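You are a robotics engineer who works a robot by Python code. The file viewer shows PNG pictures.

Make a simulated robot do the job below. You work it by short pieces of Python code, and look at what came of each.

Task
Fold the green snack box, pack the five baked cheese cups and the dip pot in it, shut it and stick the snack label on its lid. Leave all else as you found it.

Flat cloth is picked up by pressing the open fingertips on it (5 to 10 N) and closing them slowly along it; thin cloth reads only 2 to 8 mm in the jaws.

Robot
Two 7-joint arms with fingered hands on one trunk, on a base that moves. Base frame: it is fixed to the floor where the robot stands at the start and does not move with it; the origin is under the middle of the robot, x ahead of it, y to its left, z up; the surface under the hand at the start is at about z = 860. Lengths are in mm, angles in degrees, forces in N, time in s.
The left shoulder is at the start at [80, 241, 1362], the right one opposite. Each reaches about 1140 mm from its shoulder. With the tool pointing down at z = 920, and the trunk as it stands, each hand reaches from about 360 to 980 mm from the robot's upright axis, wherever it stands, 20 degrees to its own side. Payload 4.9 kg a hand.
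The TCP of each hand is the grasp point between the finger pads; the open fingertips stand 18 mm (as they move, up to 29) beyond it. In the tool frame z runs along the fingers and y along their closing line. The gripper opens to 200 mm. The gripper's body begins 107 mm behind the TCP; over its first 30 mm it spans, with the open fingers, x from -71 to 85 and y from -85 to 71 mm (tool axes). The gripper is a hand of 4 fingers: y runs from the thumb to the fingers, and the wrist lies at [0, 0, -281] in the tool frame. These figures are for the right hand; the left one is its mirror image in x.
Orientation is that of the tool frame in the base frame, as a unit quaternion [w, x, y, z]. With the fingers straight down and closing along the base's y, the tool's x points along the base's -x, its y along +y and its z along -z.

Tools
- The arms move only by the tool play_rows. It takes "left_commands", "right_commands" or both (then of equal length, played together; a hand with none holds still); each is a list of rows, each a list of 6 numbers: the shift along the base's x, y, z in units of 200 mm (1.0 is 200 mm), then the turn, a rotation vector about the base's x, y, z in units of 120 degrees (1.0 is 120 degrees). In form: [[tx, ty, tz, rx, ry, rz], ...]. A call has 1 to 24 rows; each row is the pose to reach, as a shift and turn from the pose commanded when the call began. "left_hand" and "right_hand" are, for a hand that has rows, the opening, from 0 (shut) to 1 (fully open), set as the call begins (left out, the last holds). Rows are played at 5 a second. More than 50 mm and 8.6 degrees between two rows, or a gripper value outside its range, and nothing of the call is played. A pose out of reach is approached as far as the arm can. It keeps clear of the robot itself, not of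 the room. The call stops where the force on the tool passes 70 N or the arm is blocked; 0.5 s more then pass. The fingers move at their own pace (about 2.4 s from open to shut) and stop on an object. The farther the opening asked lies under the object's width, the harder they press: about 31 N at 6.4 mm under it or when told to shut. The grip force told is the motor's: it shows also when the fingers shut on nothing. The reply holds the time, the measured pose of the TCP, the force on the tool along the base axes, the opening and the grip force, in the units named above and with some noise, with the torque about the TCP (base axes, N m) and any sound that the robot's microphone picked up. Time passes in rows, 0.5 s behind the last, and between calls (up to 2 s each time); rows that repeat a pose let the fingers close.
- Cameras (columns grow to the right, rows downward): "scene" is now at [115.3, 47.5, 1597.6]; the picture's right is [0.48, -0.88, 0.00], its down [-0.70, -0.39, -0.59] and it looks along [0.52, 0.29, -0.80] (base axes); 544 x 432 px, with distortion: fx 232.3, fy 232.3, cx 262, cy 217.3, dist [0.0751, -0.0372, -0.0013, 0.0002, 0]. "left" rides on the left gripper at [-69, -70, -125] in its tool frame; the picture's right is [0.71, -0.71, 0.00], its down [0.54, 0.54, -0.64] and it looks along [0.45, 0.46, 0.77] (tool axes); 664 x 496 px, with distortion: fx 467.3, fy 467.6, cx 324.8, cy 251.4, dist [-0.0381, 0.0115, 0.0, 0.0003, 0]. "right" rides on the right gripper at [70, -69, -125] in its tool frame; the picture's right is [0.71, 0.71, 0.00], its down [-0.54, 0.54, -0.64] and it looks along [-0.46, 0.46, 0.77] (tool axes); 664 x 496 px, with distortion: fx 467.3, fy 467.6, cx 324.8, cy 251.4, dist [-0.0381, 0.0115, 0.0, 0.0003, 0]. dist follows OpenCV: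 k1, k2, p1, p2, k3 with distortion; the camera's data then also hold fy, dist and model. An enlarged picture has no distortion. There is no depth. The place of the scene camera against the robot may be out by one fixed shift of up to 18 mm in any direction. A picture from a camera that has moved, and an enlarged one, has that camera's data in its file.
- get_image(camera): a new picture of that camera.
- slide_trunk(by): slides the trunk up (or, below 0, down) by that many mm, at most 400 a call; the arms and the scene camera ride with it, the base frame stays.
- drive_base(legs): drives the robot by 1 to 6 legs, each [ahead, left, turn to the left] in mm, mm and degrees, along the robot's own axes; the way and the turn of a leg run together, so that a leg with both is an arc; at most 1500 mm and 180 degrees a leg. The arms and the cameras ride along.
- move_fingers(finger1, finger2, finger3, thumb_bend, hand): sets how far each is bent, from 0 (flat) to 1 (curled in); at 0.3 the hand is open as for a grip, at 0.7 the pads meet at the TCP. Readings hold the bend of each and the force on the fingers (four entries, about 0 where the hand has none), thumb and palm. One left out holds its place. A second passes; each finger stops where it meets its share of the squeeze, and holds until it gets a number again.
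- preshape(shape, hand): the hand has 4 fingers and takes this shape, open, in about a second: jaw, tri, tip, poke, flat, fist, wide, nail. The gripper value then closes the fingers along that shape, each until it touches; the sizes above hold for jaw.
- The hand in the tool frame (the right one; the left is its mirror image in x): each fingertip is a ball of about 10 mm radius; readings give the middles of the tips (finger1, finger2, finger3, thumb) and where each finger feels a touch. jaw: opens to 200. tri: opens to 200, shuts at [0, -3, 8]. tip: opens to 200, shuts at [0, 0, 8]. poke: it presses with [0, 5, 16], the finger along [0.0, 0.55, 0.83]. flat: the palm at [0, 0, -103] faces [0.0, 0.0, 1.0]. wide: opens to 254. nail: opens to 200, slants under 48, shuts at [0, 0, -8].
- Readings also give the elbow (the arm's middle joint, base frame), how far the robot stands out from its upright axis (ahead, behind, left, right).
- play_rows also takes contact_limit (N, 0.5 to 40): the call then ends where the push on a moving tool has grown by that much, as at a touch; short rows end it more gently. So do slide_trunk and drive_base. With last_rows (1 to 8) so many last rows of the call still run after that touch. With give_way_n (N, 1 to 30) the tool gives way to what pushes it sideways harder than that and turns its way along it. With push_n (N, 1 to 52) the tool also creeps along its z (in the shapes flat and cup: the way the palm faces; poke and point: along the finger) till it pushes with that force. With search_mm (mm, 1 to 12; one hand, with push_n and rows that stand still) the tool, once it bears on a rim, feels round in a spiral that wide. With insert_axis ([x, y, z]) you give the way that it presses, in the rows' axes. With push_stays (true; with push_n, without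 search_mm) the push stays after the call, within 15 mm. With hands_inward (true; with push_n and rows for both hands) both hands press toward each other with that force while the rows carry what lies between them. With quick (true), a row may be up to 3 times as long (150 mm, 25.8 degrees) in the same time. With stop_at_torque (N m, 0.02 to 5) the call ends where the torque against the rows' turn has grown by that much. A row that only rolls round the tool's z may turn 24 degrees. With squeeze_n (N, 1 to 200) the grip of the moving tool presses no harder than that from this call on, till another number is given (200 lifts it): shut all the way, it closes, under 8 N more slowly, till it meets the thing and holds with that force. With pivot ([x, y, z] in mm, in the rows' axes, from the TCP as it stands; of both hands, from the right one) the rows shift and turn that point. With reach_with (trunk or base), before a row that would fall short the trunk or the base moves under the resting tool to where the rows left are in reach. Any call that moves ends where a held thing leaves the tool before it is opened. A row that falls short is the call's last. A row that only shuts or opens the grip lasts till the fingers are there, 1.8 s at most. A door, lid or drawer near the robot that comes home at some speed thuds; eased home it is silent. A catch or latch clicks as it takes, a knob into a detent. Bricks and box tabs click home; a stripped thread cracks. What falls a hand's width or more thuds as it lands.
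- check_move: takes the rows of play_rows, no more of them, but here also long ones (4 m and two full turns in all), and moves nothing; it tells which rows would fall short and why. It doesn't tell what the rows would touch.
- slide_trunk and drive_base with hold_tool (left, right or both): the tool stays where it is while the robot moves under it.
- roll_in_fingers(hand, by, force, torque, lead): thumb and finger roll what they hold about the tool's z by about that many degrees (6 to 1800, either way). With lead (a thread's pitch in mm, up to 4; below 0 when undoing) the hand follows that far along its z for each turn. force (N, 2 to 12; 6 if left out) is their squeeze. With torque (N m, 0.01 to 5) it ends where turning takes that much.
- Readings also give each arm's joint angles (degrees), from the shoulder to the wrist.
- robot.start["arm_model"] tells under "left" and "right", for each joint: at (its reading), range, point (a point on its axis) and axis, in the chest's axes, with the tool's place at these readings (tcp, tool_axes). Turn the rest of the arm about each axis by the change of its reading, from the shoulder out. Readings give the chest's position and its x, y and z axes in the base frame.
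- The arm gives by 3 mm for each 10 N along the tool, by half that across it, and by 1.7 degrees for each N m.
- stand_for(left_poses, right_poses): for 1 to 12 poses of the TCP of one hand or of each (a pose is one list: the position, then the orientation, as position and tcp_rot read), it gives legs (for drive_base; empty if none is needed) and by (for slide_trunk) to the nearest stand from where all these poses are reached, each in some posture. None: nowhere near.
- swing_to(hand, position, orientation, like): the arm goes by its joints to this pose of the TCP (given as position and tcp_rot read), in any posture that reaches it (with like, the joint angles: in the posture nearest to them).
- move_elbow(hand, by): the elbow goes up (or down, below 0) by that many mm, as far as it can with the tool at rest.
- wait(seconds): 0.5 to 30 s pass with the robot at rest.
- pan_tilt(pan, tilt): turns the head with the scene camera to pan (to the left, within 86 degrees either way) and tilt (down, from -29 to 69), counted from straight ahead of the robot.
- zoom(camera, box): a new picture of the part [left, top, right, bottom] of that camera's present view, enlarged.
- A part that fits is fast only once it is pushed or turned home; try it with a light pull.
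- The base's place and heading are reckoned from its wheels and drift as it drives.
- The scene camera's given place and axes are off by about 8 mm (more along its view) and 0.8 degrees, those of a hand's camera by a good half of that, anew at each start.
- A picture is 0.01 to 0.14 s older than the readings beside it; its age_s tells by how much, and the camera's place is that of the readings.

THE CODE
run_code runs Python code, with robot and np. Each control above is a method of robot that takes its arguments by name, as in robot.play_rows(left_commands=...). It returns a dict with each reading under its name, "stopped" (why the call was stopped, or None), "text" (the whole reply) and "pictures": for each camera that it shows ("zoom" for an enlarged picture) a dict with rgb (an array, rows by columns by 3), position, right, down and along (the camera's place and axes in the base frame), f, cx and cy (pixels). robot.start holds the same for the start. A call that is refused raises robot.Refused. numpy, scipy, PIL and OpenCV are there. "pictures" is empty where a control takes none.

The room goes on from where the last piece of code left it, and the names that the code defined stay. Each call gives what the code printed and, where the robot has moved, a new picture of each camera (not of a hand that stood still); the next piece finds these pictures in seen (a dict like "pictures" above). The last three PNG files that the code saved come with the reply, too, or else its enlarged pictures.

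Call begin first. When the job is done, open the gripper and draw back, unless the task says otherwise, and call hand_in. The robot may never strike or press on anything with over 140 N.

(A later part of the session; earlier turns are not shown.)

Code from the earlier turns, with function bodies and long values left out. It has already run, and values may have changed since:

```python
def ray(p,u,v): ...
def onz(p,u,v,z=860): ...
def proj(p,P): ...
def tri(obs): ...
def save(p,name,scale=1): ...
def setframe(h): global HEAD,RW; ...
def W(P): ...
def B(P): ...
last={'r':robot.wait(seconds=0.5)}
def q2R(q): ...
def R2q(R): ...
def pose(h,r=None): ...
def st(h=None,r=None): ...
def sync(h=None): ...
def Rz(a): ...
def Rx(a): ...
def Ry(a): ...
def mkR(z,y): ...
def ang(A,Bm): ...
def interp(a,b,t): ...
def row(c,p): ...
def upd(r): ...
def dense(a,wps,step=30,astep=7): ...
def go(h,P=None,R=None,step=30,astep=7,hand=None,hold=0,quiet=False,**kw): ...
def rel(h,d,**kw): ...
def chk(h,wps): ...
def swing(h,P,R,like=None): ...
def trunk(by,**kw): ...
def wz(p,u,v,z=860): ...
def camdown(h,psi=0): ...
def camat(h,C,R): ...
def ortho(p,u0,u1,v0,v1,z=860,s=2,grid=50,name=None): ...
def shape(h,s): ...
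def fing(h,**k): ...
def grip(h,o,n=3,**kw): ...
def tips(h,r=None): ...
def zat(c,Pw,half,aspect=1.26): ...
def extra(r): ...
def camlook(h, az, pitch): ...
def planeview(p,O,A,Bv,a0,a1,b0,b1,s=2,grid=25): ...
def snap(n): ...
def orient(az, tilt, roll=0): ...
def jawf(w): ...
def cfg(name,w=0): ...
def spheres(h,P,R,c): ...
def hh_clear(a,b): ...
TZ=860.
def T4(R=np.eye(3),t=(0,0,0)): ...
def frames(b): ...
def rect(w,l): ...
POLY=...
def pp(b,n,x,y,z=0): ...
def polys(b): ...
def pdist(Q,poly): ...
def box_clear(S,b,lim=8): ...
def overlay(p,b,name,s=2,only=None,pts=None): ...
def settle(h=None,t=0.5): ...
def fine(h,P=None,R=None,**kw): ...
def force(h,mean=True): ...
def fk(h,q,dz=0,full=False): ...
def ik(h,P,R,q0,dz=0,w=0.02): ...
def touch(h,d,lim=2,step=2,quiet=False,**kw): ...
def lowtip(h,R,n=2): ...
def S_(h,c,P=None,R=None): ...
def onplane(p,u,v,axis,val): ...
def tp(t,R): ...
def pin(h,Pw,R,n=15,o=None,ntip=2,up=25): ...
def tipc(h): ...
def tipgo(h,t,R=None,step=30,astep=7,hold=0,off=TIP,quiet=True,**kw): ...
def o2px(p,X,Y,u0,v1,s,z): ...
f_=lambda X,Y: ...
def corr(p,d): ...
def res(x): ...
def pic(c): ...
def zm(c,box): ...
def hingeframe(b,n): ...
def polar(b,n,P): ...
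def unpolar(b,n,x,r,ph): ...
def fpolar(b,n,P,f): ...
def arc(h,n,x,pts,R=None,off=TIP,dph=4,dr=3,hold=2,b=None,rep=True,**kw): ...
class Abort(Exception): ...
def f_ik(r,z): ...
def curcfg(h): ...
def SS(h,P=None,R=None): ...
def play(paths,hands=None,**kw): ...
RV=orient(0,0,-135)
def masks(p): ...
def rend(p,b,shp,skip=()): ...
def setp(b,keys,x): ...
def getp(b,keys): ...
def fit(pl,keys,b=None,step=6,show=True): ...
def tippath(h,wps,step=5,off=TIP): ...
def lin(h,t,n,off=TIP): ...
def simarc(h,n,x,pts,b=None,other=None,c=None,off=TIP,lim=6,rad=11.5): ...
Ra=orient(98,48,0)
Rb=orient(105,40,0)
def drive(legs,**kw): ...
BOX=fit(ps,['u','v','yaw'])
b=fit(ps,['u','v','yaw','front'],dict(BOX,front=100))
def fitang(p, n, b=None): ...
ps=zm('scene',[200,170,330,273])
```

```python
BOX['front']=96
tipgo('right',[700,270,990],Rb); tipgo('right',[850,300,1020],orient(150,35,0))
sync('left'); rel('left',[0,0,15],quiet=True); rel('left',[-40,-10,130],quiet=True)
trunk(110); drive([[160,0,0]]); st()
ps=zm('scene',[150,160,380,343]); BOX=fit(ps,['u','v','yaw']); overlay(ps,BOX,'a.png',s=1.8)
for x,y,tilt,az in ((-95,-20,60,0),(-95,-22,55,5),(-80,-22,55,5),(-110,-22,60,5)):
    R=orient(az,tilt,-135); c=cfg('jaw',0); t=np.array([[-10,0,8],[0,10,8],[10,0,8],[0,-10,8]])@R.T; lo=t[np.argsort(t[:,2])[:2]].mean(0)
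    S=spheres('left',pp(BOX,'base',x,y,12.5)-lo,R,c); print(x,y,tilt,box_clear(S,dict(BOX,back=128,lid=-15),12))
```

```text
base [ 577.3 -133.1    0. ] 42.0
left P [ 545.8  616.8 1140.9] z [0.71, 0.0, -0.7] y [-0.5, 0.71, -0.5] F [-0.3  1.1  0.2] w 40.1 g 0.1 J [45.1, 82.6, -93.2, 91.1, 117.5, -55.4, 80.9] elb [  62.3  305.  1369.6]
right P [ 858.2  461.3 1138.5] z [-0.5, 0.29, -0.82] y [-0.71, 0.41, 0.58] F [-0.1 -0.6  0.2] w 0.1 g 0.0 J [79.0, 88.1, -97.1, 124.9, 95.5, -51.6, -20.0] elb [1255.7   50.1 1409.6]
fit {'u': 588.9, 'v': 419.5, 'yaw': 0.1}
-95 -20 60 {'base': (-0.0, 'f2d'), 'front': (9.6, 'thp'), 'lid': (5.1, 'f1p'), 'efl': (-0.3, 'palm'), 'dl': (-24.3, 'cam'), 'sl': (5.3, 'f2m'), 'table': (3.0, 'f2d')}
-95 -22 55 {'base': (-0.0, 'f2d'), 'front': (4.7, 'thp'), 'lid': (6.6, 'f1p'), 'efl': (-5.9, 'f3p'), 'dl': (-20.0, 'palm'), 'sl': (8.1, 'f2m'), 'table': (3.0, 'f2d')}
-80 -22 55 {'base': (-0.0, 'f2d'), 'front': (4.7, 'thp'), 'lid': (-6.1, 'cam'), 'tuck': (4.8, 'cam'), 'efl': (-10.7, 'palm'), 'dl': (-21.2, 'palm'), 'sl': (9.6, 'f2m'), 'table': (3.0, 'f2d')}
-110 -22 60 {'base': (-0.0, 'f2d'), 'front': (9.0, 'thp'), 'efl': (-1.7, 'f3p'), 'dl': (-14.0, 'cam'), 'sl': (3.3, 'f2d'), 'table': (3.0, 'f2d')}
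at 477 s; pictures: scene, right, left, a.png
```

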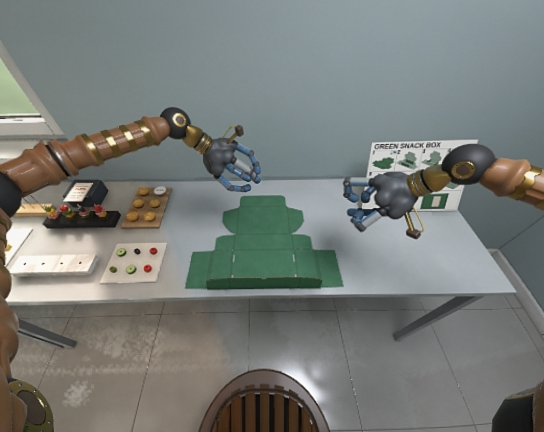

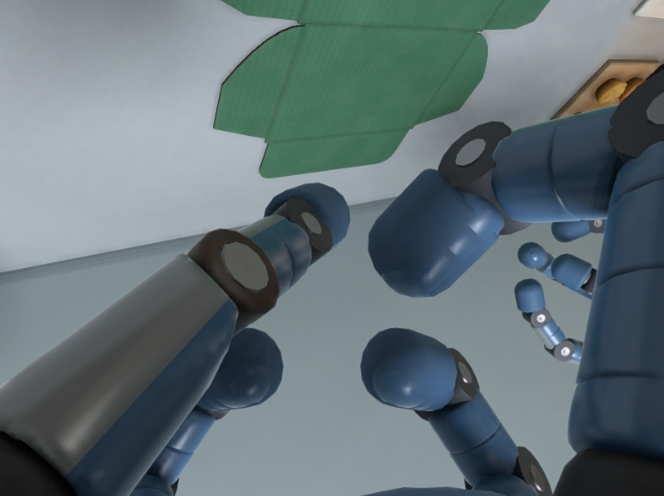

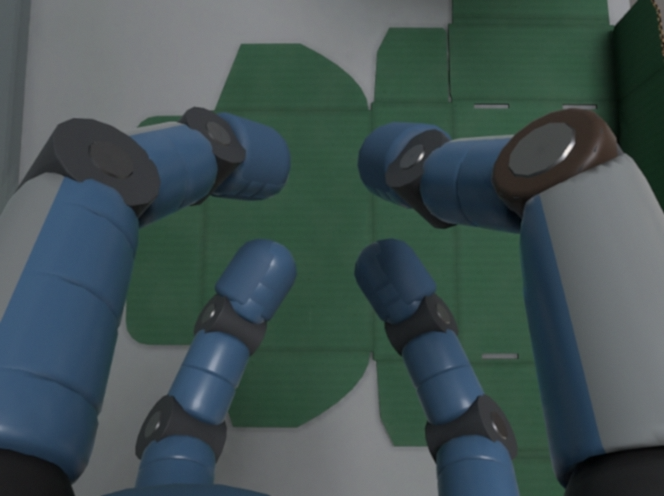

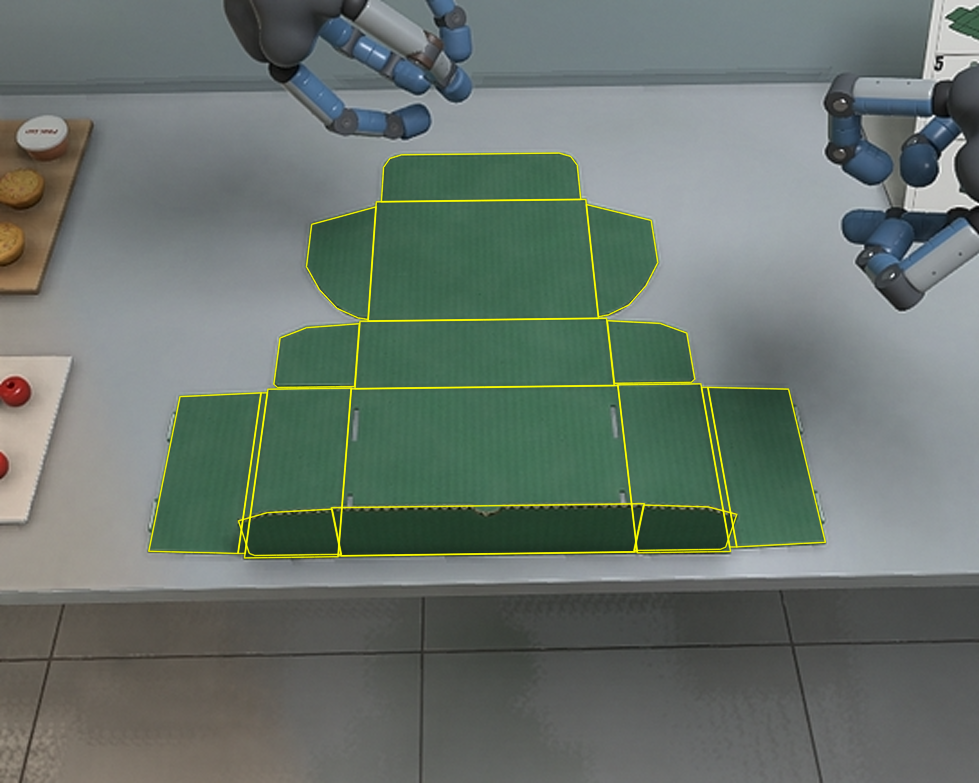

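```python
Rf=orient(180,48,0); tf=np.array([805,672,874.])
print(box_clear(spheres('right',tp(tf,Rf),Rf,cfg('poke')),BOX,25))
def ok(h,wps):
    t=chk(h,wps).split('\n')[0]
    if not t.startswith('every'): raise Abort(t)
ok('right',[(tp(tf+[20,0,80],Rf),Rf),(tp(tf,Rf),Rf),(tp(tf-[50,0,0],Rf),Rf)])
ok('left',[([589,343,1020],RV),([589,343,920],RV),([589,350,1080],RV)])
tipgo('right',tf+[20,0,80],Rf); tipgo('right',tf+[0,0,12]); fine('right',tp(tf,Rf),contact_limit=3)
go('left',[589,343,1020],RV,hand=0.35); fine('left',[589,343,975]); go('left',[589,343,920],step=10,contact_limit=3)
r=grip('left',0.0,10,squeeze_n=15); st('left'); print(last['r']['left_finger forces'],tips('left'))
```

```text
{'dr': (23.4, 'thd'), 'table': (3.0, 'thd')}
right P [814.7 670.1 879.9] z [-0.74, 0.0, -0.67] y [-0.67, 0.0, 0.74] F [-0.5 -0.4  0.8] w 0.1 g 0.1 J [36.5, 61.5, -86.5, 42.7, 118.0, -72.3, -99.4] elb [1033.2  274.4 1220.8]
left P [ 587.8  343.2 1019.8] z [0.0, -0.0, -1.0] y [-0.71, 0.71, -0.0] F [-0.8 -0.  -0.1] w 69.5 g 0.0 J [21.2, 102.8, -117.1, 125.1, 84.9, -60.5, 149.0] elb [ 229.1  383.8 1508. ]
left P [587.4 343.9 976.9] z [0.0, 0.0, -1.0] y [-0.71, 0.71, 0.0] F [ 0.2 -0.2 -0.6] w 69.5 g 0.1 J [19.8, 98.5, -121.2, 122.7, 79.4, -59.2, 150.3] elb [ 235.1  389.  1477.4]
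left P [587.5 341.8 920. ] z [0.0, 0.0, -1.0] y [-0.71, 0.71, 0.0] F [0.1 0.6 0.1] w 69.5 g 0.1 J [18.1, 93.7, -125.6, 119.1, 74.1, -57.3, 151.3] elb [ 245.6  393.8 1435.7]
left P [587.7 341.4 919.9] z [0.0, 0.0, -1.0] y [-0.71, 0.71, 0.0] F [ 0.9 -0.7  0.4] w 13.7 g 14.9 J [18.1, 93.6, -125.7, 119.1, 74.0, -57.3, 151.4] elb [ 245.6  393.8 1435.7]
[14.9, 14.6, 11.3, 0.1, 7.4, 0.0] [[596.4 348.6 912.6]
 [580.8 349.3 913.7]
 [580.5 331.  913.6]
 [598.8 330.8 915.1]]
at 494 s; pictures: scene, right, left
```

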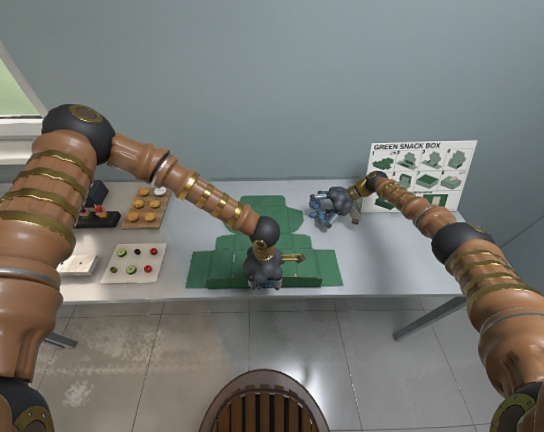

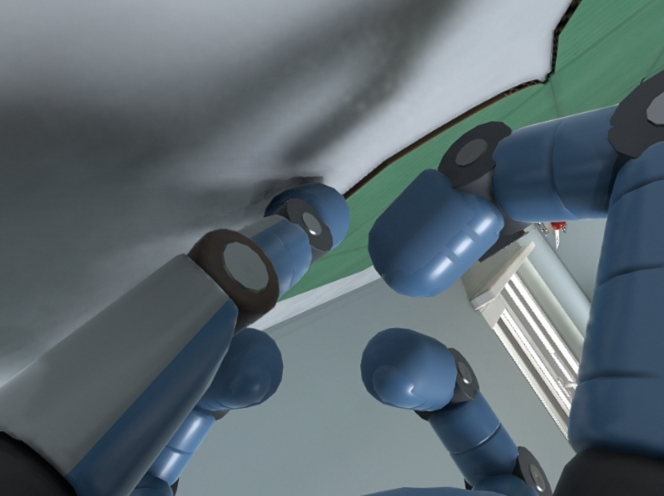

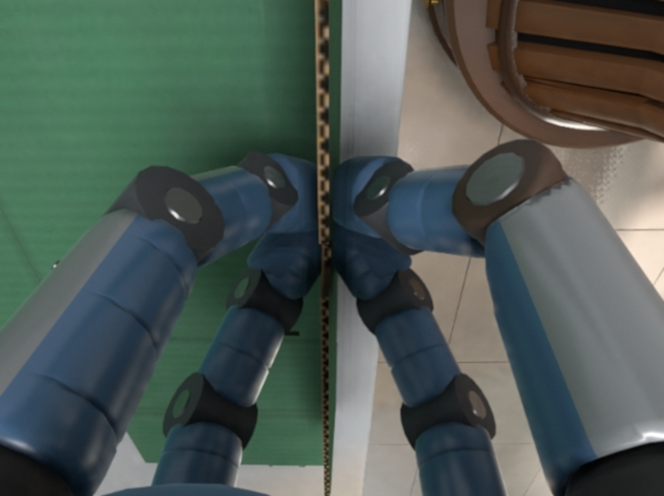

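```python
rel('left',[0,3,40],step=8,hold=1)
rel('left',[0,5,70],step=8,hold=3)
save(zm('scene',[150,140,380,323]),'a.png',1.6)
```

```text
left P [586.8 345.9 961.2] z [0.0, 0.0, -1.0] y [-0.71, 0.71, 0.0] F [-0.3 -0.2 -0.6] w 14.7 g 14.9 J [19.4, 97.8, -122.3, 121.7, 78.7, -58.5, 150.1] elb [ 238.8  389.6 1466.2]
left P [ 586.8  351.4 1031.9] z [0.0, 0.0, -1.0] y [-0.71, 0.71, 0.0] F [-1.1 -0.  -0.2] w 14.0 g 14.8 J [21.6, 103.5, -116.3, 124.3, 86.5, -60.7, 147.2] elb [ 225.1  380.1 1518.2]
at 499 s; pictures: scene, left, a.png
```

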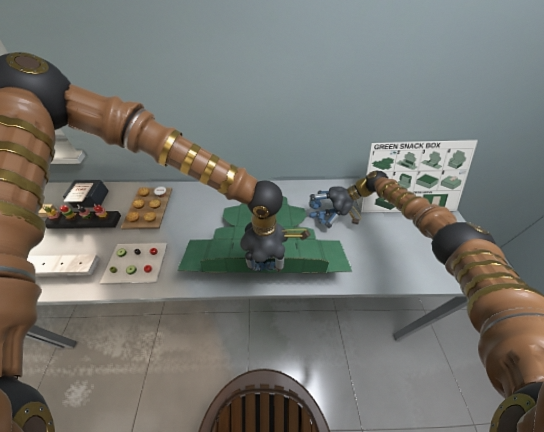

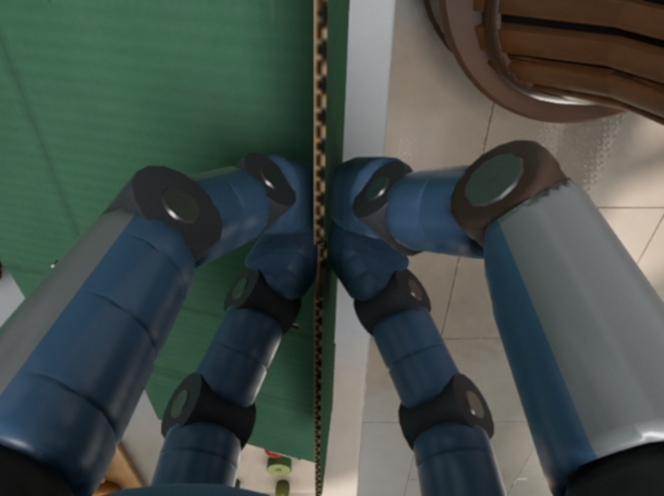

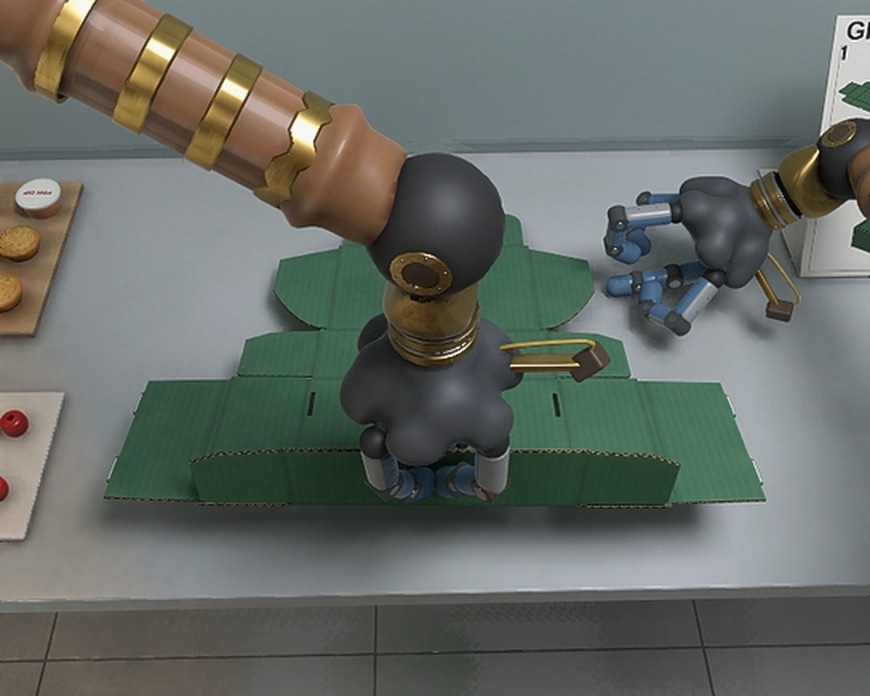

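```python
rel('left',[0,15,80],step=8,hold=3)
pr=pic('right'); save(pr,'b.png',1.4)
ps=zm('scene',[240,170,370,273]); save(ps,'a.png',1.6)
```

```text
left P [ 587.6  366.9 1111.8] z [0.0, -0.0, -1.0] y [-0.71, 0.71, -0.0] F [ 0.1 -0.4 -1.2] w 13.8 g 14.9 J [24.9, 109.4, -108.3, 124.3, 96.7, -64.3, 141.5] elb [ 211.   361.7 1569.3]
at 502 s; pictures: scene, left, b.png, a.png
```

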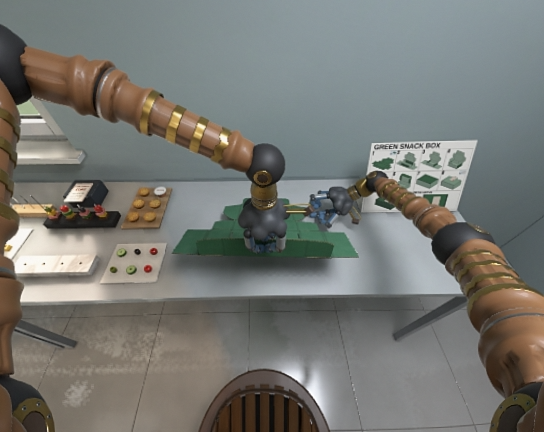

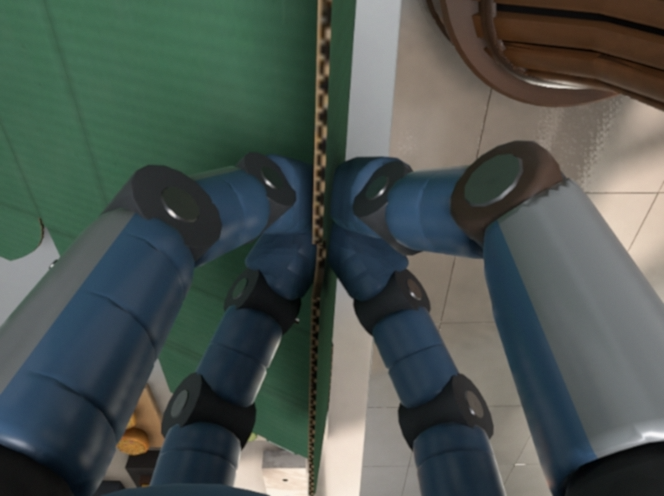

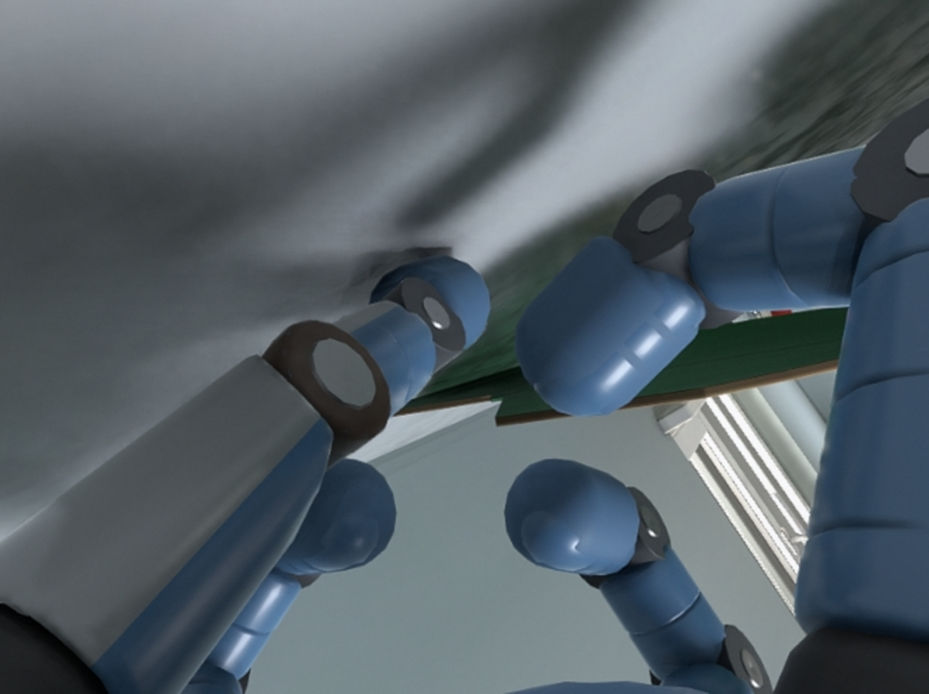

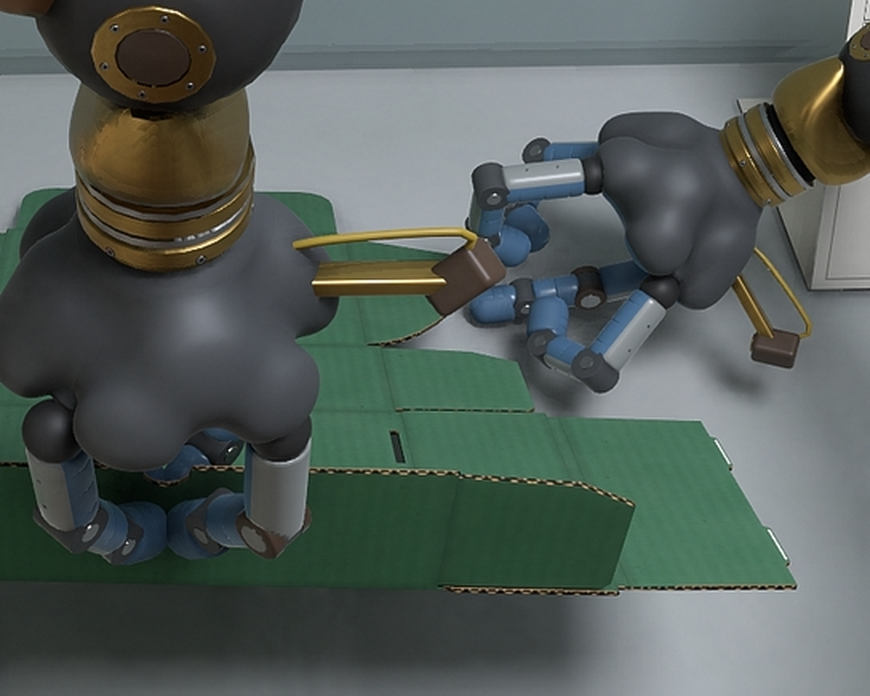

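```python
e1=onplane(pr,497/1.4,422/1.4,0,771); e2=onplane(pr,706/1.4,392/1.4,0,771); print(e1,e2)
print(tips('right'))
```

```text
[771.  697.  899.3] [771.  637.8 924.1]
[[841.9 634.5 906.4]
 [819.5 669.2 931.8]
 [843.  702.1 907.4]
 [808.9 668.7 875.5]]
at 502 s; pictures: none, as the robot has not moved
```

```python
sync('right'); tipgo('right',[757,676,874],step=5,contact_limit=2,quiet=False)
go('left',[587.7,346,965],step=8,hold=1)
go('left',[587.7,341.5,921],step=4,hold=2,contact_limit=4)
print(force('right'))
pr=pic('right'); save(pr,'b.png',1.4)
ps=zm('scene',[150,160,380,343]); overlay(ps,dict(BOX,back=7),'a.png',s=1.8)
```

```text
[760.1 677.8 873.9] [0.6 0.6 0.4]
left P [585.7 346.5 965.4] z [0.0, 0.0, -1.0] y [-0.71, 0.71, -0.0] F [ 1.  -0.4 -0.5] w 13.1 g 15.2 J [19.5, 98.2, -122.5, 121.9, 78.8, -58.0, 150.0] elb [ 239.6  390.5 1470.5]
left P [586.9 341.3 921.7] z [-0.01, -0.0, -1.0] y [-0.71, 0.71, 0.0] F [0.1 0.1 0.3] w 13.1 g 15.1 J [17.6, 94.5, -125.9, 119.4, 74.7, -57.1, 151.6] elb [ 251.7  395.6 1438.7]
[-0.2 -0.2 -0.5]
at 512 s; pictures: scene, right, left, b.png, a.png
```

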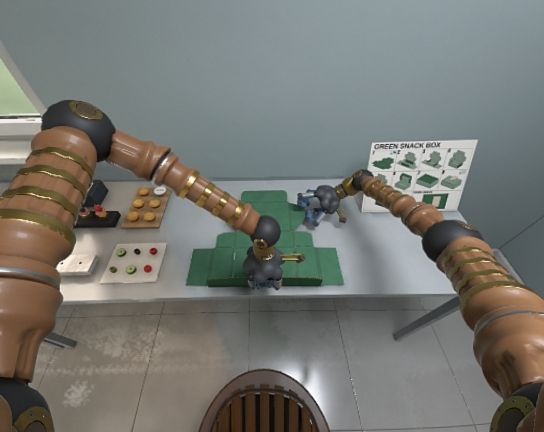

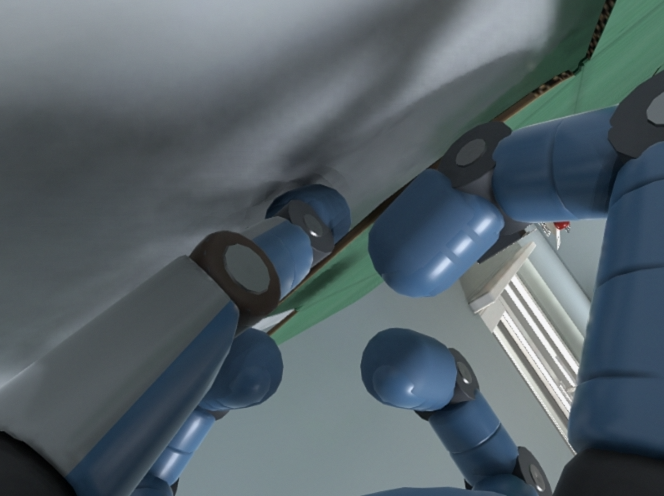

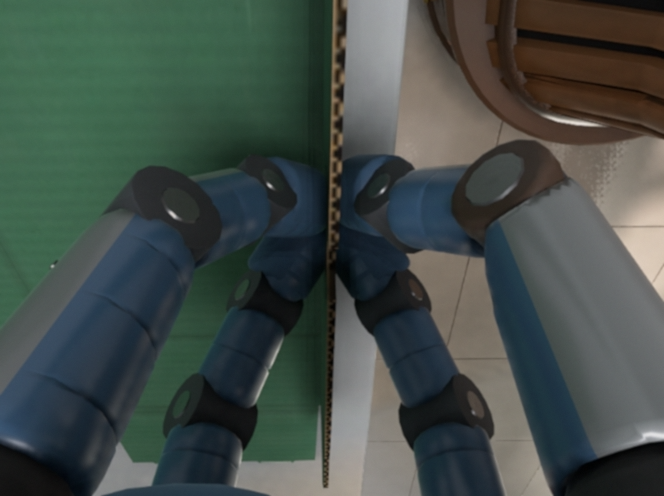

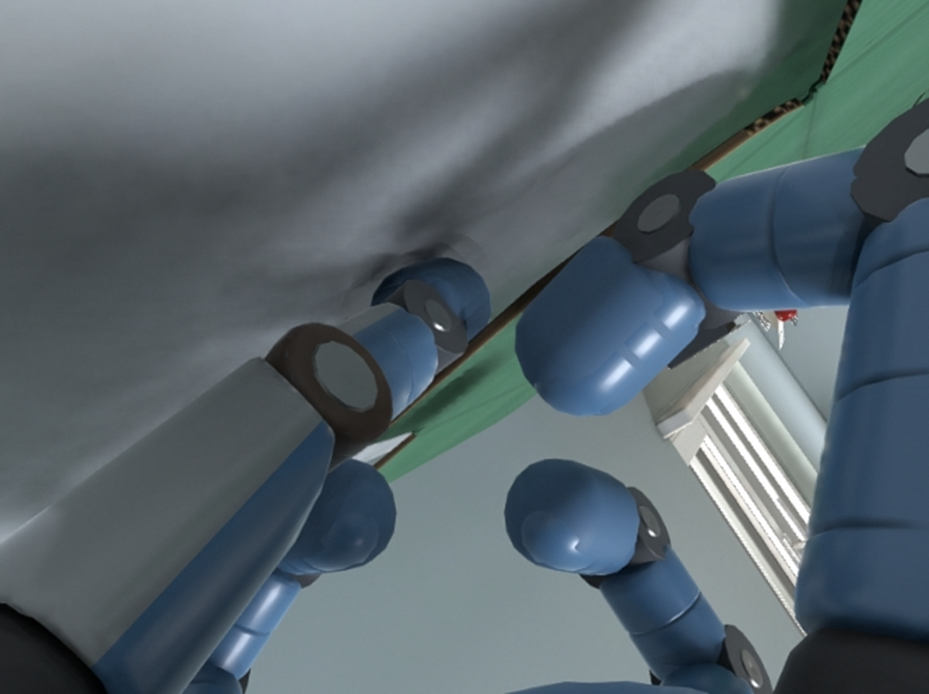

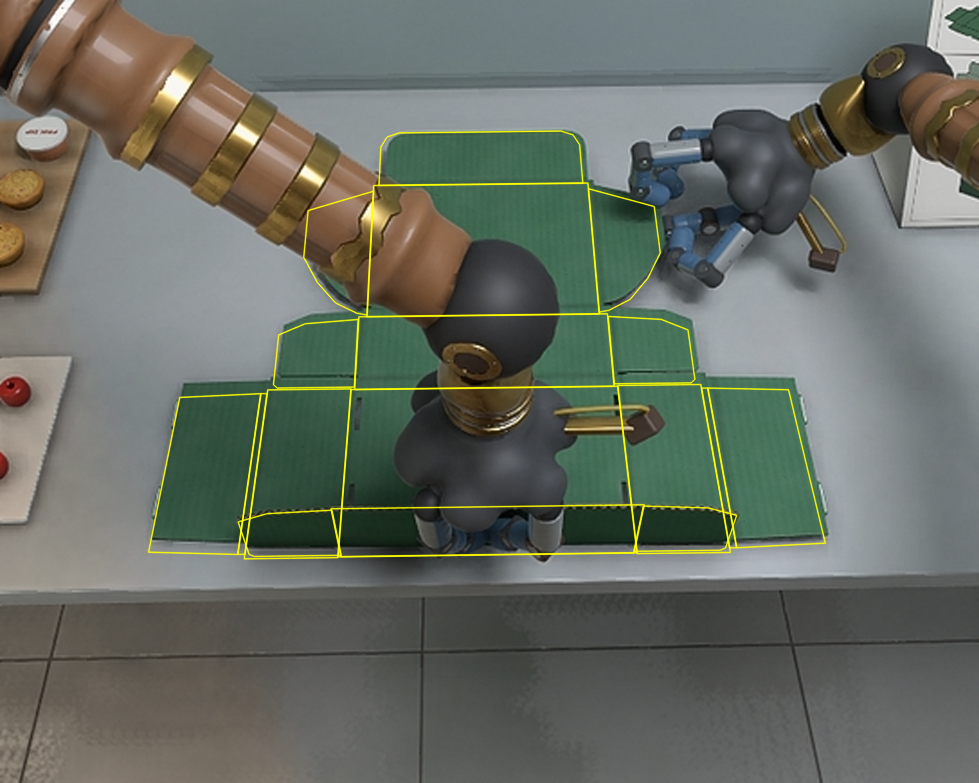

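```python
grip('left',0.3,6); sync('left'); rel('left',[0,0,90],step=15,quiet=True); go('left',[470,400,1040],orient(8,40,-135),hand=0.1,quiet=True)
ps=zm('scene',[150,160,380,343]); BOX=fit(ps,['u','v','yaw','back'],dict(BOX,back=5)); BOX['back']=0
print(polar(BOX,'back',tipc('right')))
RL=orient(8,42,-135)
for x,y in ((-50,-15),(-50,-22),(-30,-20)):
    PL=pp(BOX,'base',x,y,12.5)-lowtip('left',RL); SL=SS('left',PL,RL); print(x,y,box_clear(SL,dict(BOX,back=108,lid=-14),15))
x0,r0,ph0=polar(BOX,'back',tipc('right'))
wps=[]
for ph in (10,25,45,65,85,100,112):
    R=Rx(ph*0.9)@Rf; t=unpolar(BOX,'back',x0,r0,ph); wps.append((tp(t,R),R)); S=SS('right',tp(t,R),R)
    print(ph,t,box_clear(S,dict(BOX,back=ph+13,lid=-14,dr=0),8),hh_clear(S,SL))
print(chk('right',wps).split('\n')[0])
```

```text
fit {'u': 591.5, 'v': 427.8, 'yaw': -0.1, 'back': 4.2}
[165.  167.3   4.3]
-50 -15 {'base': (-0.4, 'f2d'), 'front': (-3.7, 'f3p'), 'lid': (11.5, 'palm'), 'efl': (-6.3, 'f3p'), 'dl': (9.4, 'palm'), 'table': (2.6, 'f2d')}
-50 -22 {'base': (-0.4, 'f2d'), 'front': (-9.7, 'f3p'), 'efl': (-11.7, 'f3p'), 'table': (2.6, 'f2d')}
-30 -20 {'base': (-0.4, 'f2d'), 'front': (-11.3, 'f3p'), 'lid': (14.4, 'palm'), 'efl': (-2.3, 'f3p'), 'table': (2.6, 'f2d')}
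10 [757.  673.9 890.5] {'dr': (-0.3, 'thm')} (np.float64(251.0), 'f1p', 'f1d')
25 [757.  660.8 932.2] {'dr': (-0.3, 'thm')} (np.float64(244.1), 'f1p', 'f1d')
45 [756.9 627.5 979.8] {'dr': (-0.3, 'thm')} (np.float64(207.3), 'f2p', 'cam')
65 [ 756.8  579.9 1013.1] {'dr': (-0.2, 'thm')} (np.float64(171.6), 'f2p', 'cam')
85 [ 756.7  523.8 1028.2] {'dr': (-0.2, 'thm')} (np.float64(155.8), 'f2p', 'cam')
100 [ 756.6  480.1 1026.3] {'dr': (-0.2, 'thm')} (np.float64(160.8), 'f2m', 'cam')
112 [ 756.5  446.5 1016.6] {'dr': (-0.2, 'thm')} (np.float64(161.0), 'f2m', 'thp')
right hand would fall short: row 7 (row 7: joint 7 at its end (1 is at the shoulder); short by 26.0 mm and 7.0 degrees; another posture of the arm reaches the last pose; with reach_with the robot looks for a place from which the rows are in reach)
at 519 s; pictures: scene, left, 508_zoom.png
```

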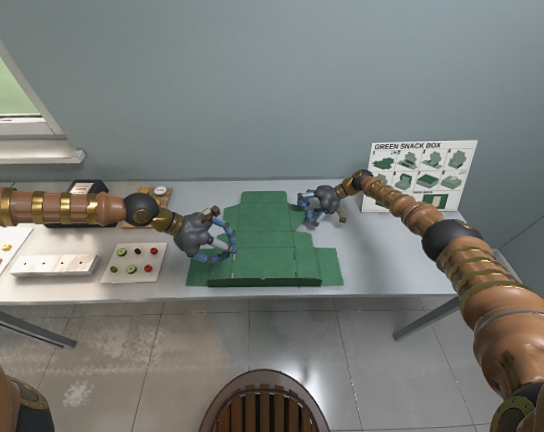

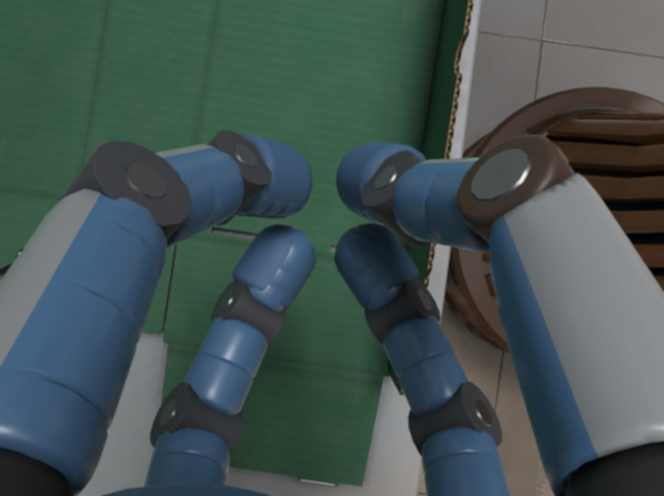

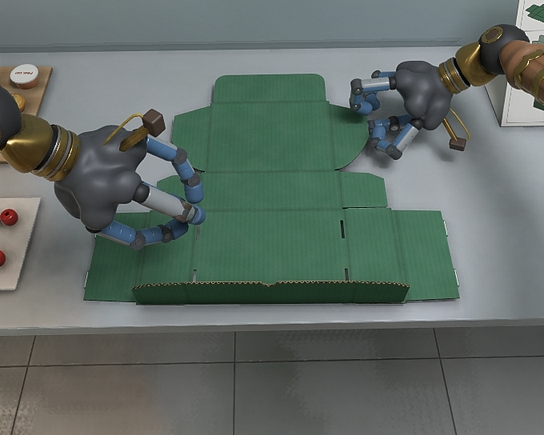

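```python
RL=orient(0,42,-135)
PL=pp(BOX,'base',-50,-14,12.5)-lowtip('left',RL); SL=SS('left',PL,RL); print(box_clear(SL,dict(BOX,back=105,lid=-14),15))
pin('left',pp(BOX,'base',-50,-14,12.5),RL,n=22,up=70)
for ph in (12,22,35,50,65):
    arc('right','back',x0,[(173,ph,Rx(ph*0.8)@Rf)],dph=2.5,hold=2)
ps=zm('scene',[150,130,380,313]); overlay(ps,dict(BOX,back=60,lid=14,dr=10),'a.png',s=1.8)
```

```text
{'base': (-0.4, 'f2d'), 'front': (9.4, 'f3p'), 'lid': (5.7, 'palm'), 'efl': (6.8, 'f3p'), 'dl': (4.9, 'palm'), 'table': (2.6, 'f2d')}
  >> stopped in row 7 (left hand): the force on the tool changed by as much as was asked; the commanded pose now lies on the row's line, as far along as the tool got
pinned [[541.9, 428.4, 873.7], [541.7, 400.3, 874.4]] [-4.3 -0.2 19. ]
pol [166.7 175.6  12.1] f(x,r,t) [ 0.1 -0.5 -1.2] other [ 1.6 -0.2 22.8] 
pol [164.3 174.   22.3] f(x,r,t) [ 0.4 -0.3 -1.5] other [-0.1  0.5 20.8] 
pol [166.7 174.1  34.6] f(x,r,t) [-0.   0.4 -1.8] other [-0.3 -0.6 20.7] 
pol [166.6 174.5  48.8] f(x,r,t) [ 0.1  0.8 -1.7] other [-1.2  0.1 22. ] 
pol [166.  174.1  64.5] f(x,r,t) [ 0.3  1.3 -1.5] other [-1.1  0.3 22. ]
at 538 s; pictures: scene, right, left, a.png
```

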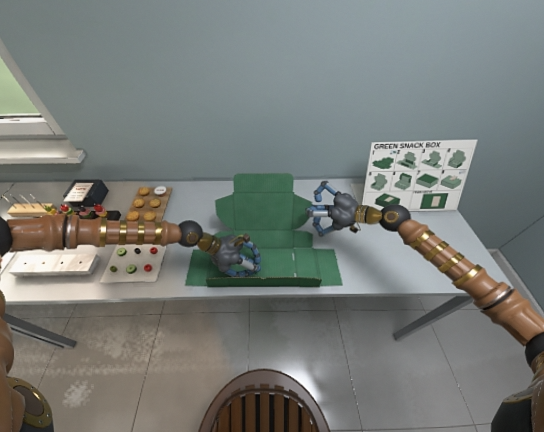

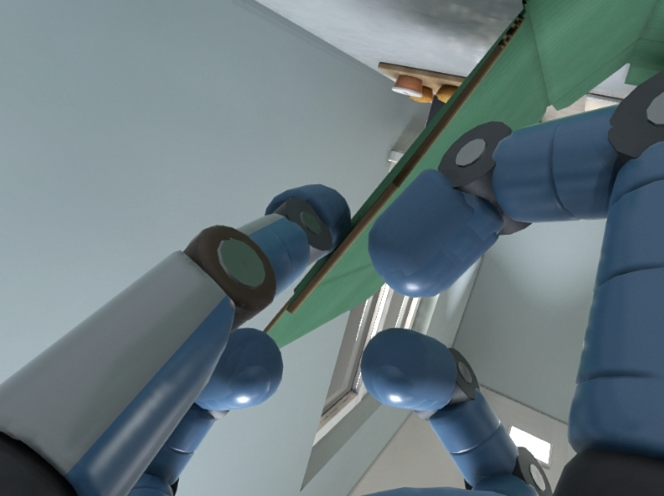

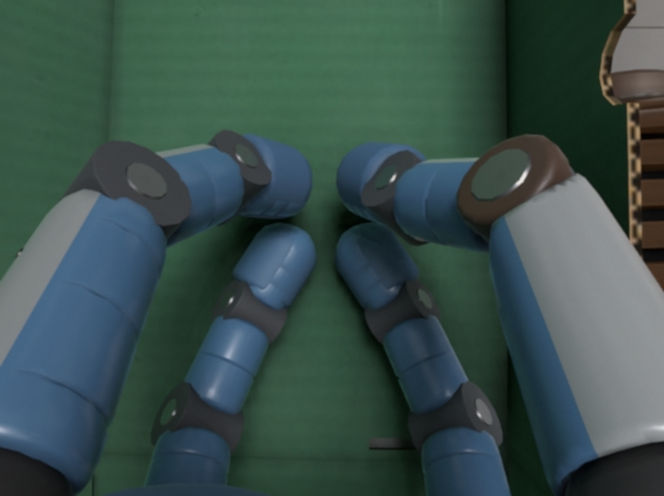

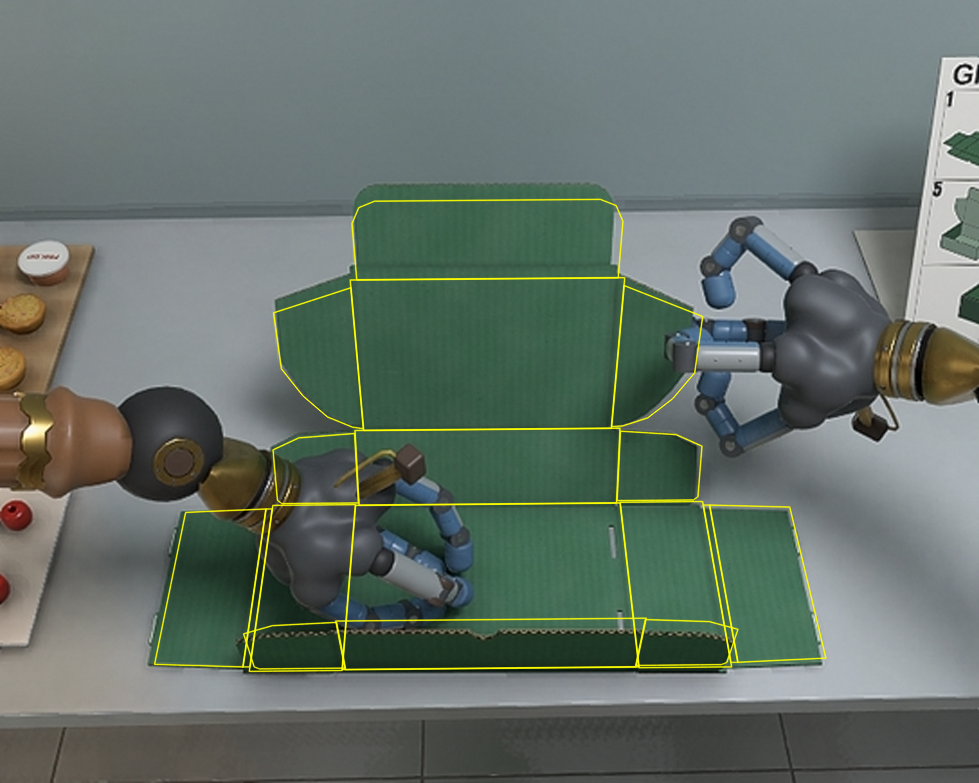

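```python
for ph in (80,90,97):
    arc('right','back',x0,[(173,ph,Rx(ph*0.78)@Rf)],dph=2.5,hold=2)
arc('right','back',x0,[(173,52,Rx(52*0.8)@Rf)],dph=3,hold=2)
ps=zm('scene',[150,130,380,313]); BOX=fit(ps,['u','v','yaw','back','lid'],dict(BOX,back=55,lid=0,front=89)); overlay(ps,BOX,'a.png',s=1.8)
```

```text
pol [166.1 174.9  79.5] f(x,r,t) [ 0.6  0.1 -1.5] other [-0.6 -0.3 21.6] 
pol [165.7 173.4  89.4] f(x,r,t) [ 0.8  0.4 -1.4] other [-1.1  0.5 21.3] 
pol [166.4 175.   96.2] f(x,r,t) [ 0.1  1.  -1. ] other [-1.   0.5 21.7] 
pol [166.9 174.8  51.5] f(x,r,t) [-0.  -0.1 -0.5] other [-1.7  0.1 22.1] 
fit {'u': 587.0, 'v': 424.8, 'yaw': -0.6, 'back': 49.0, 'lid': 1.5}
at 547 s; pictures: scene, right, a.png
```

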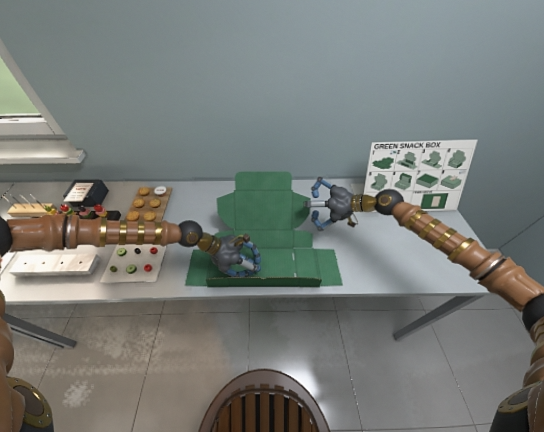

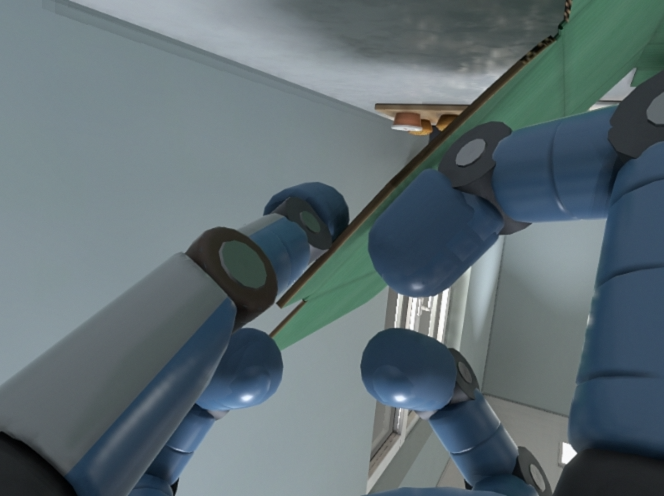

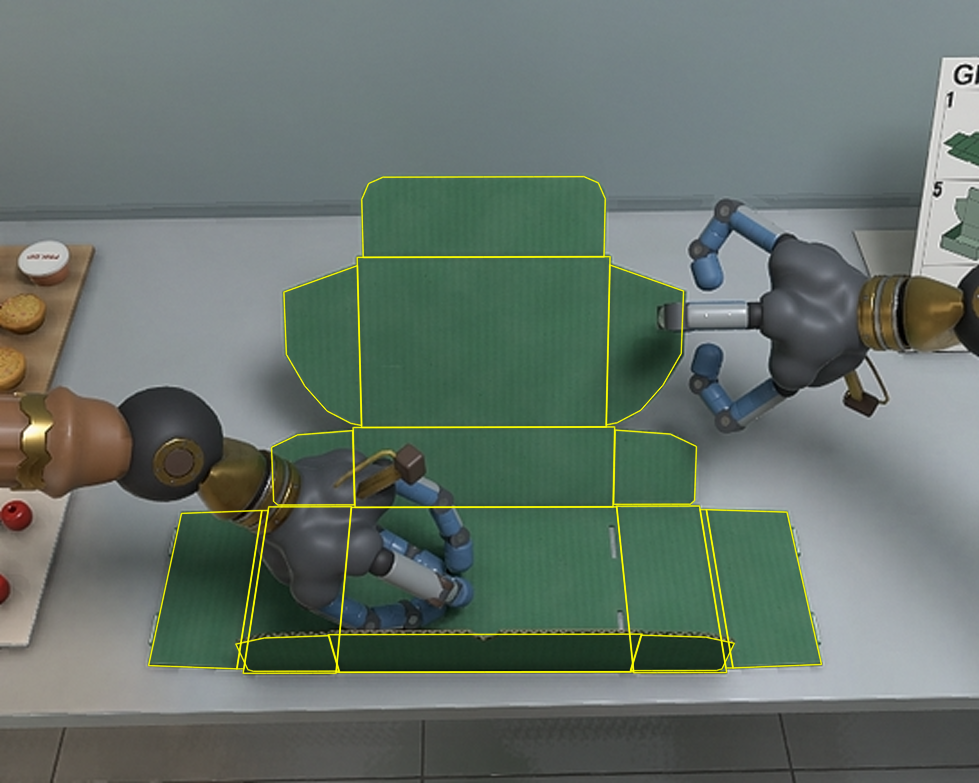

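```python
sync('left'); rel('left',[0,0,12],quiet=True); rel('left',[-60,10,50],quiet=True); go('left',[340,425,960],orient(0,45,-135),hand=0.5,hold=5,quiet=True)
RL=orient(0,45,-135)
PL=pp(BOX,'base',-266,-5,12.5)-lowtip('left',RL); SL=SS('left',PL,RL); print(PL,box_clear(SL,dict(BOX,back=135,lid=12),15),SL[0][:,2].min(),(SL[0][:,2]-SL[1])[SL[0][:,0]-SL[1]<200].min())
wps=[]
for ph,rx in ((70,52),(90,62),(110,70),(125,76),(140,82)):
    R=Rx(rx)@Rf; t=unpolar(BOX,'back',165,173,ph); wps.append((tp(t,R),R)); S=SS('right',tp(t,R),R)
    print(ph,t,box_clear(S,dict(BOX,back=ph-5,lid=10,dr=10),12))
print(chk('right',wps).split('\n')[0])
```

```text
[345.  422.8 909.4] {'il': (-0.5, 'f3d'), 'table': (2.5, 'f3d')} 873.4525126265847 944.2163059952799
70 [ 753.4  564.  1024.1] {'dr': (-2.6, 'thd')}
90 [ 752.8  504.9 1034.5] {'dr': (-2.6, 'thd')}
110 [ 752.2  445.7 1024.1] {'dr': (-2.5, 'thd')}
125 [ 751.8  405.7 1003.2] {'efr': (1.9, 'f1p'), 'dr': (-2.5, 'thd')}
140 [751.5 372.4 972.7] {'efr': (-11.4, 'f1m'), 'dr': (-2.4, 'thd')}
every row is in reach
at 551 s; pictures: scene, left
```

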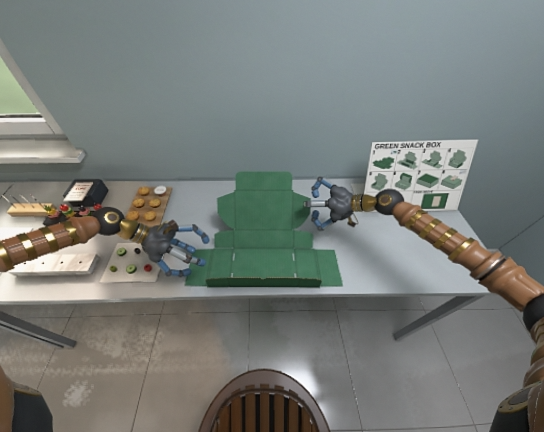

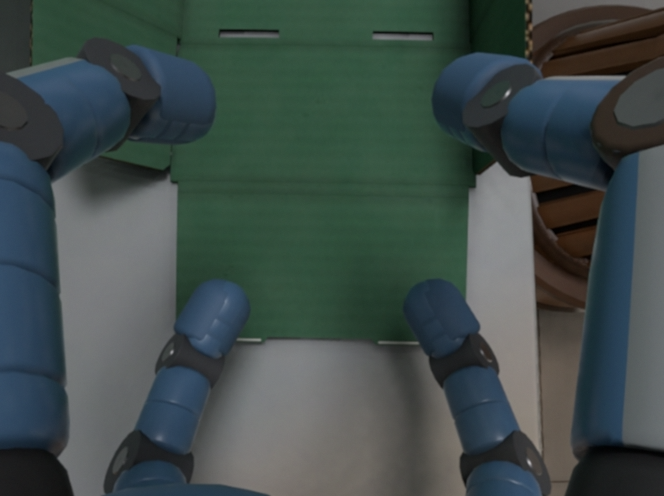

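```python
cR=curcfg('right')
def clear_except(S,b,ign):
    F=frames(b);best=(99,'','')
    N=np.array(S[2])
    for n in POLY:
        L=(S[0]-F[n][:3,3])@F[n][:3,:3];d=np.hypot(pdist(L[:,:2],POLY[n]),L[:,2])-S[1]-1.5
        for pn,parts in ign:
            if pn==n or pn=='*': d=np.where(np.isin(N,parts),99,d)
        i=d.argmin()
        if d[i]<best[0]: best=(round(float(d[i]),1),n,S[2][i])
    d=np.where(S[0][:,1]+S[1]<313,999,S[0][:,2]-S[1]-TZ)
    for pn,parts in ign:
        if pn in('table','*'): d=np.where(np.isin(N,parts),99,d)
    i=d.argmin()
    if d[i]<best[0]: best=(round(float(d[i]),1),'table',S[2][i])
    return best
for ph in (125,140):
  out=[]
  for r_ in (175,195):
    for tilt in (48,58,68):
      for rx in (60,70,80,90,100):
        R=Rx(rx)@orient(180,tilt,0); t=unpolar(BOX,'back',166,r_,ph); S=spheres('right',tp(t,R),R,cR)
        out.append((clear_except(S,dict(BOX,back=ph-5,lid=10,dr=10),[('dr',['thd','thm'])]),r_,tilt,rx))
  print(ph,sorted(out,reverse=True)[:8])
```

```text
125 [((22.2, 'dr', 'f1d'), 195, 68, 70), ((22.1, 'dr', 'f1d'), 195, 68, 60), ((22.1, 'dr', 'f1d'), 195, 58, 70), ((21.9, 'dr', 'f1d'), 195, 48, 70), ((21.2, 'dr', 'f1d'), 195, 58, 60), ((20.9, 'efr', 'f1p'), 195, 68, 80), ((20.6, 'dr', 'f1d'), 195, 48, 60), ((20.2, 'dr', 'f1d'), 195, 68, 90)]
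140 [((20.8, 'dr', 'f1d'), 195, 68, 60), ((20.2, 'dr', 'f1d'), 195, 48, 70), ((19.9, 'dr', 'f1d'), 195, 58, 60), ((19.9, 'dr', 'f1d'), 195, 48, 60), ((16.2, 'efr', 'f1m'), 195, 58, 70), ((11.5, 'efr', 'f1m'), 195, 68, 70), ((10.8, 'dr', 'f2d'), 175, 48, 60), ((9.9, 'efr', 'f1m'), 195, 48, 80)]
at 551 s; pictures: none, as the robot has not moved
```

```python
pin('left',pp(BOX,'base',-266,-5,12.5),RL,n=28,up=25)
arc('right','back',165,[(176,56,Rx(44)@Rf)],dph=3,hold=1)
for r_,ph,rx in ((182,80,55),(188,100,62),(192,118,66),(192,130,68),(192,139,68)):
    arc('right','back',165,[(r_,ph,Rx(rx)@Rf)],dph=2.5,hold=2)
ps=zm('scene',[150,130,380,313]); overlay(ps,dict(BOX,back=133,lid=10,dr=10),'b.png',s=1.8)
arc('right','back',165,[(185,80,Rx(55)@Rf)],dph=3,hold=5)
ps=zm('scene',[150,130,380,313]); BOX=fit(ps,['u','v','yaw','back','lid'],dict(BOX,back=90,lid=0)); overlay(ps,BOX,'a.png',s=1.8)
```

```text
>> stopped in row 7 (left hand): the force on the tool changed by as much as was asked; the commanded pose now lies on the row's line, as far along as the tool got
pinned [[320.6, 463.7, 873.5], [320.2, 378.8, 874.2]] [-3.7 -1.6 23.7]
pol [164.1 177.   55.3] f(x,r,t) [ 0.8  0.7 -0.3] other [ 1.8 -3.3 28.8] 
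pol [164.4 182.3  79.9] f(x,r,t) [ 0.  -0.1 -0.8] other [ 2.3 -3.2 26.6] 
pol [165.7 189.2  99.6] f(x,r,t) [ 0.4 -0.5 -0.9] other [ 0.5 -2.7 28. ] 
pol [165.1 191.9 117.3] f(x,r,t) [ 0.5 -1.2 -0.8] other [ 0.1 -2.6 27.2] 
pol [164.8 192.8 129.6] f(x,r,t) [ 0.4 -0.2 -0.6] other [ 0.3 -2.7 27.6] 
pol [164.  190.2 138.4] f(x,r,t) [ 0.1  0.4 -1.3] other [ 0.3 -3.  27.9] 
pol [164.9 188.6  79.5] f(x,r,t) [2.1 7.6 1.7] other [ 0.5 -2.4 27.9] 
fit {'u': 586.6, 'v': 423.2, 'yaw': -1.2, 'back': 87.8, 'lid': 1.5}
at 575 s; pictures: scene, right, left, b.png, a.png
```

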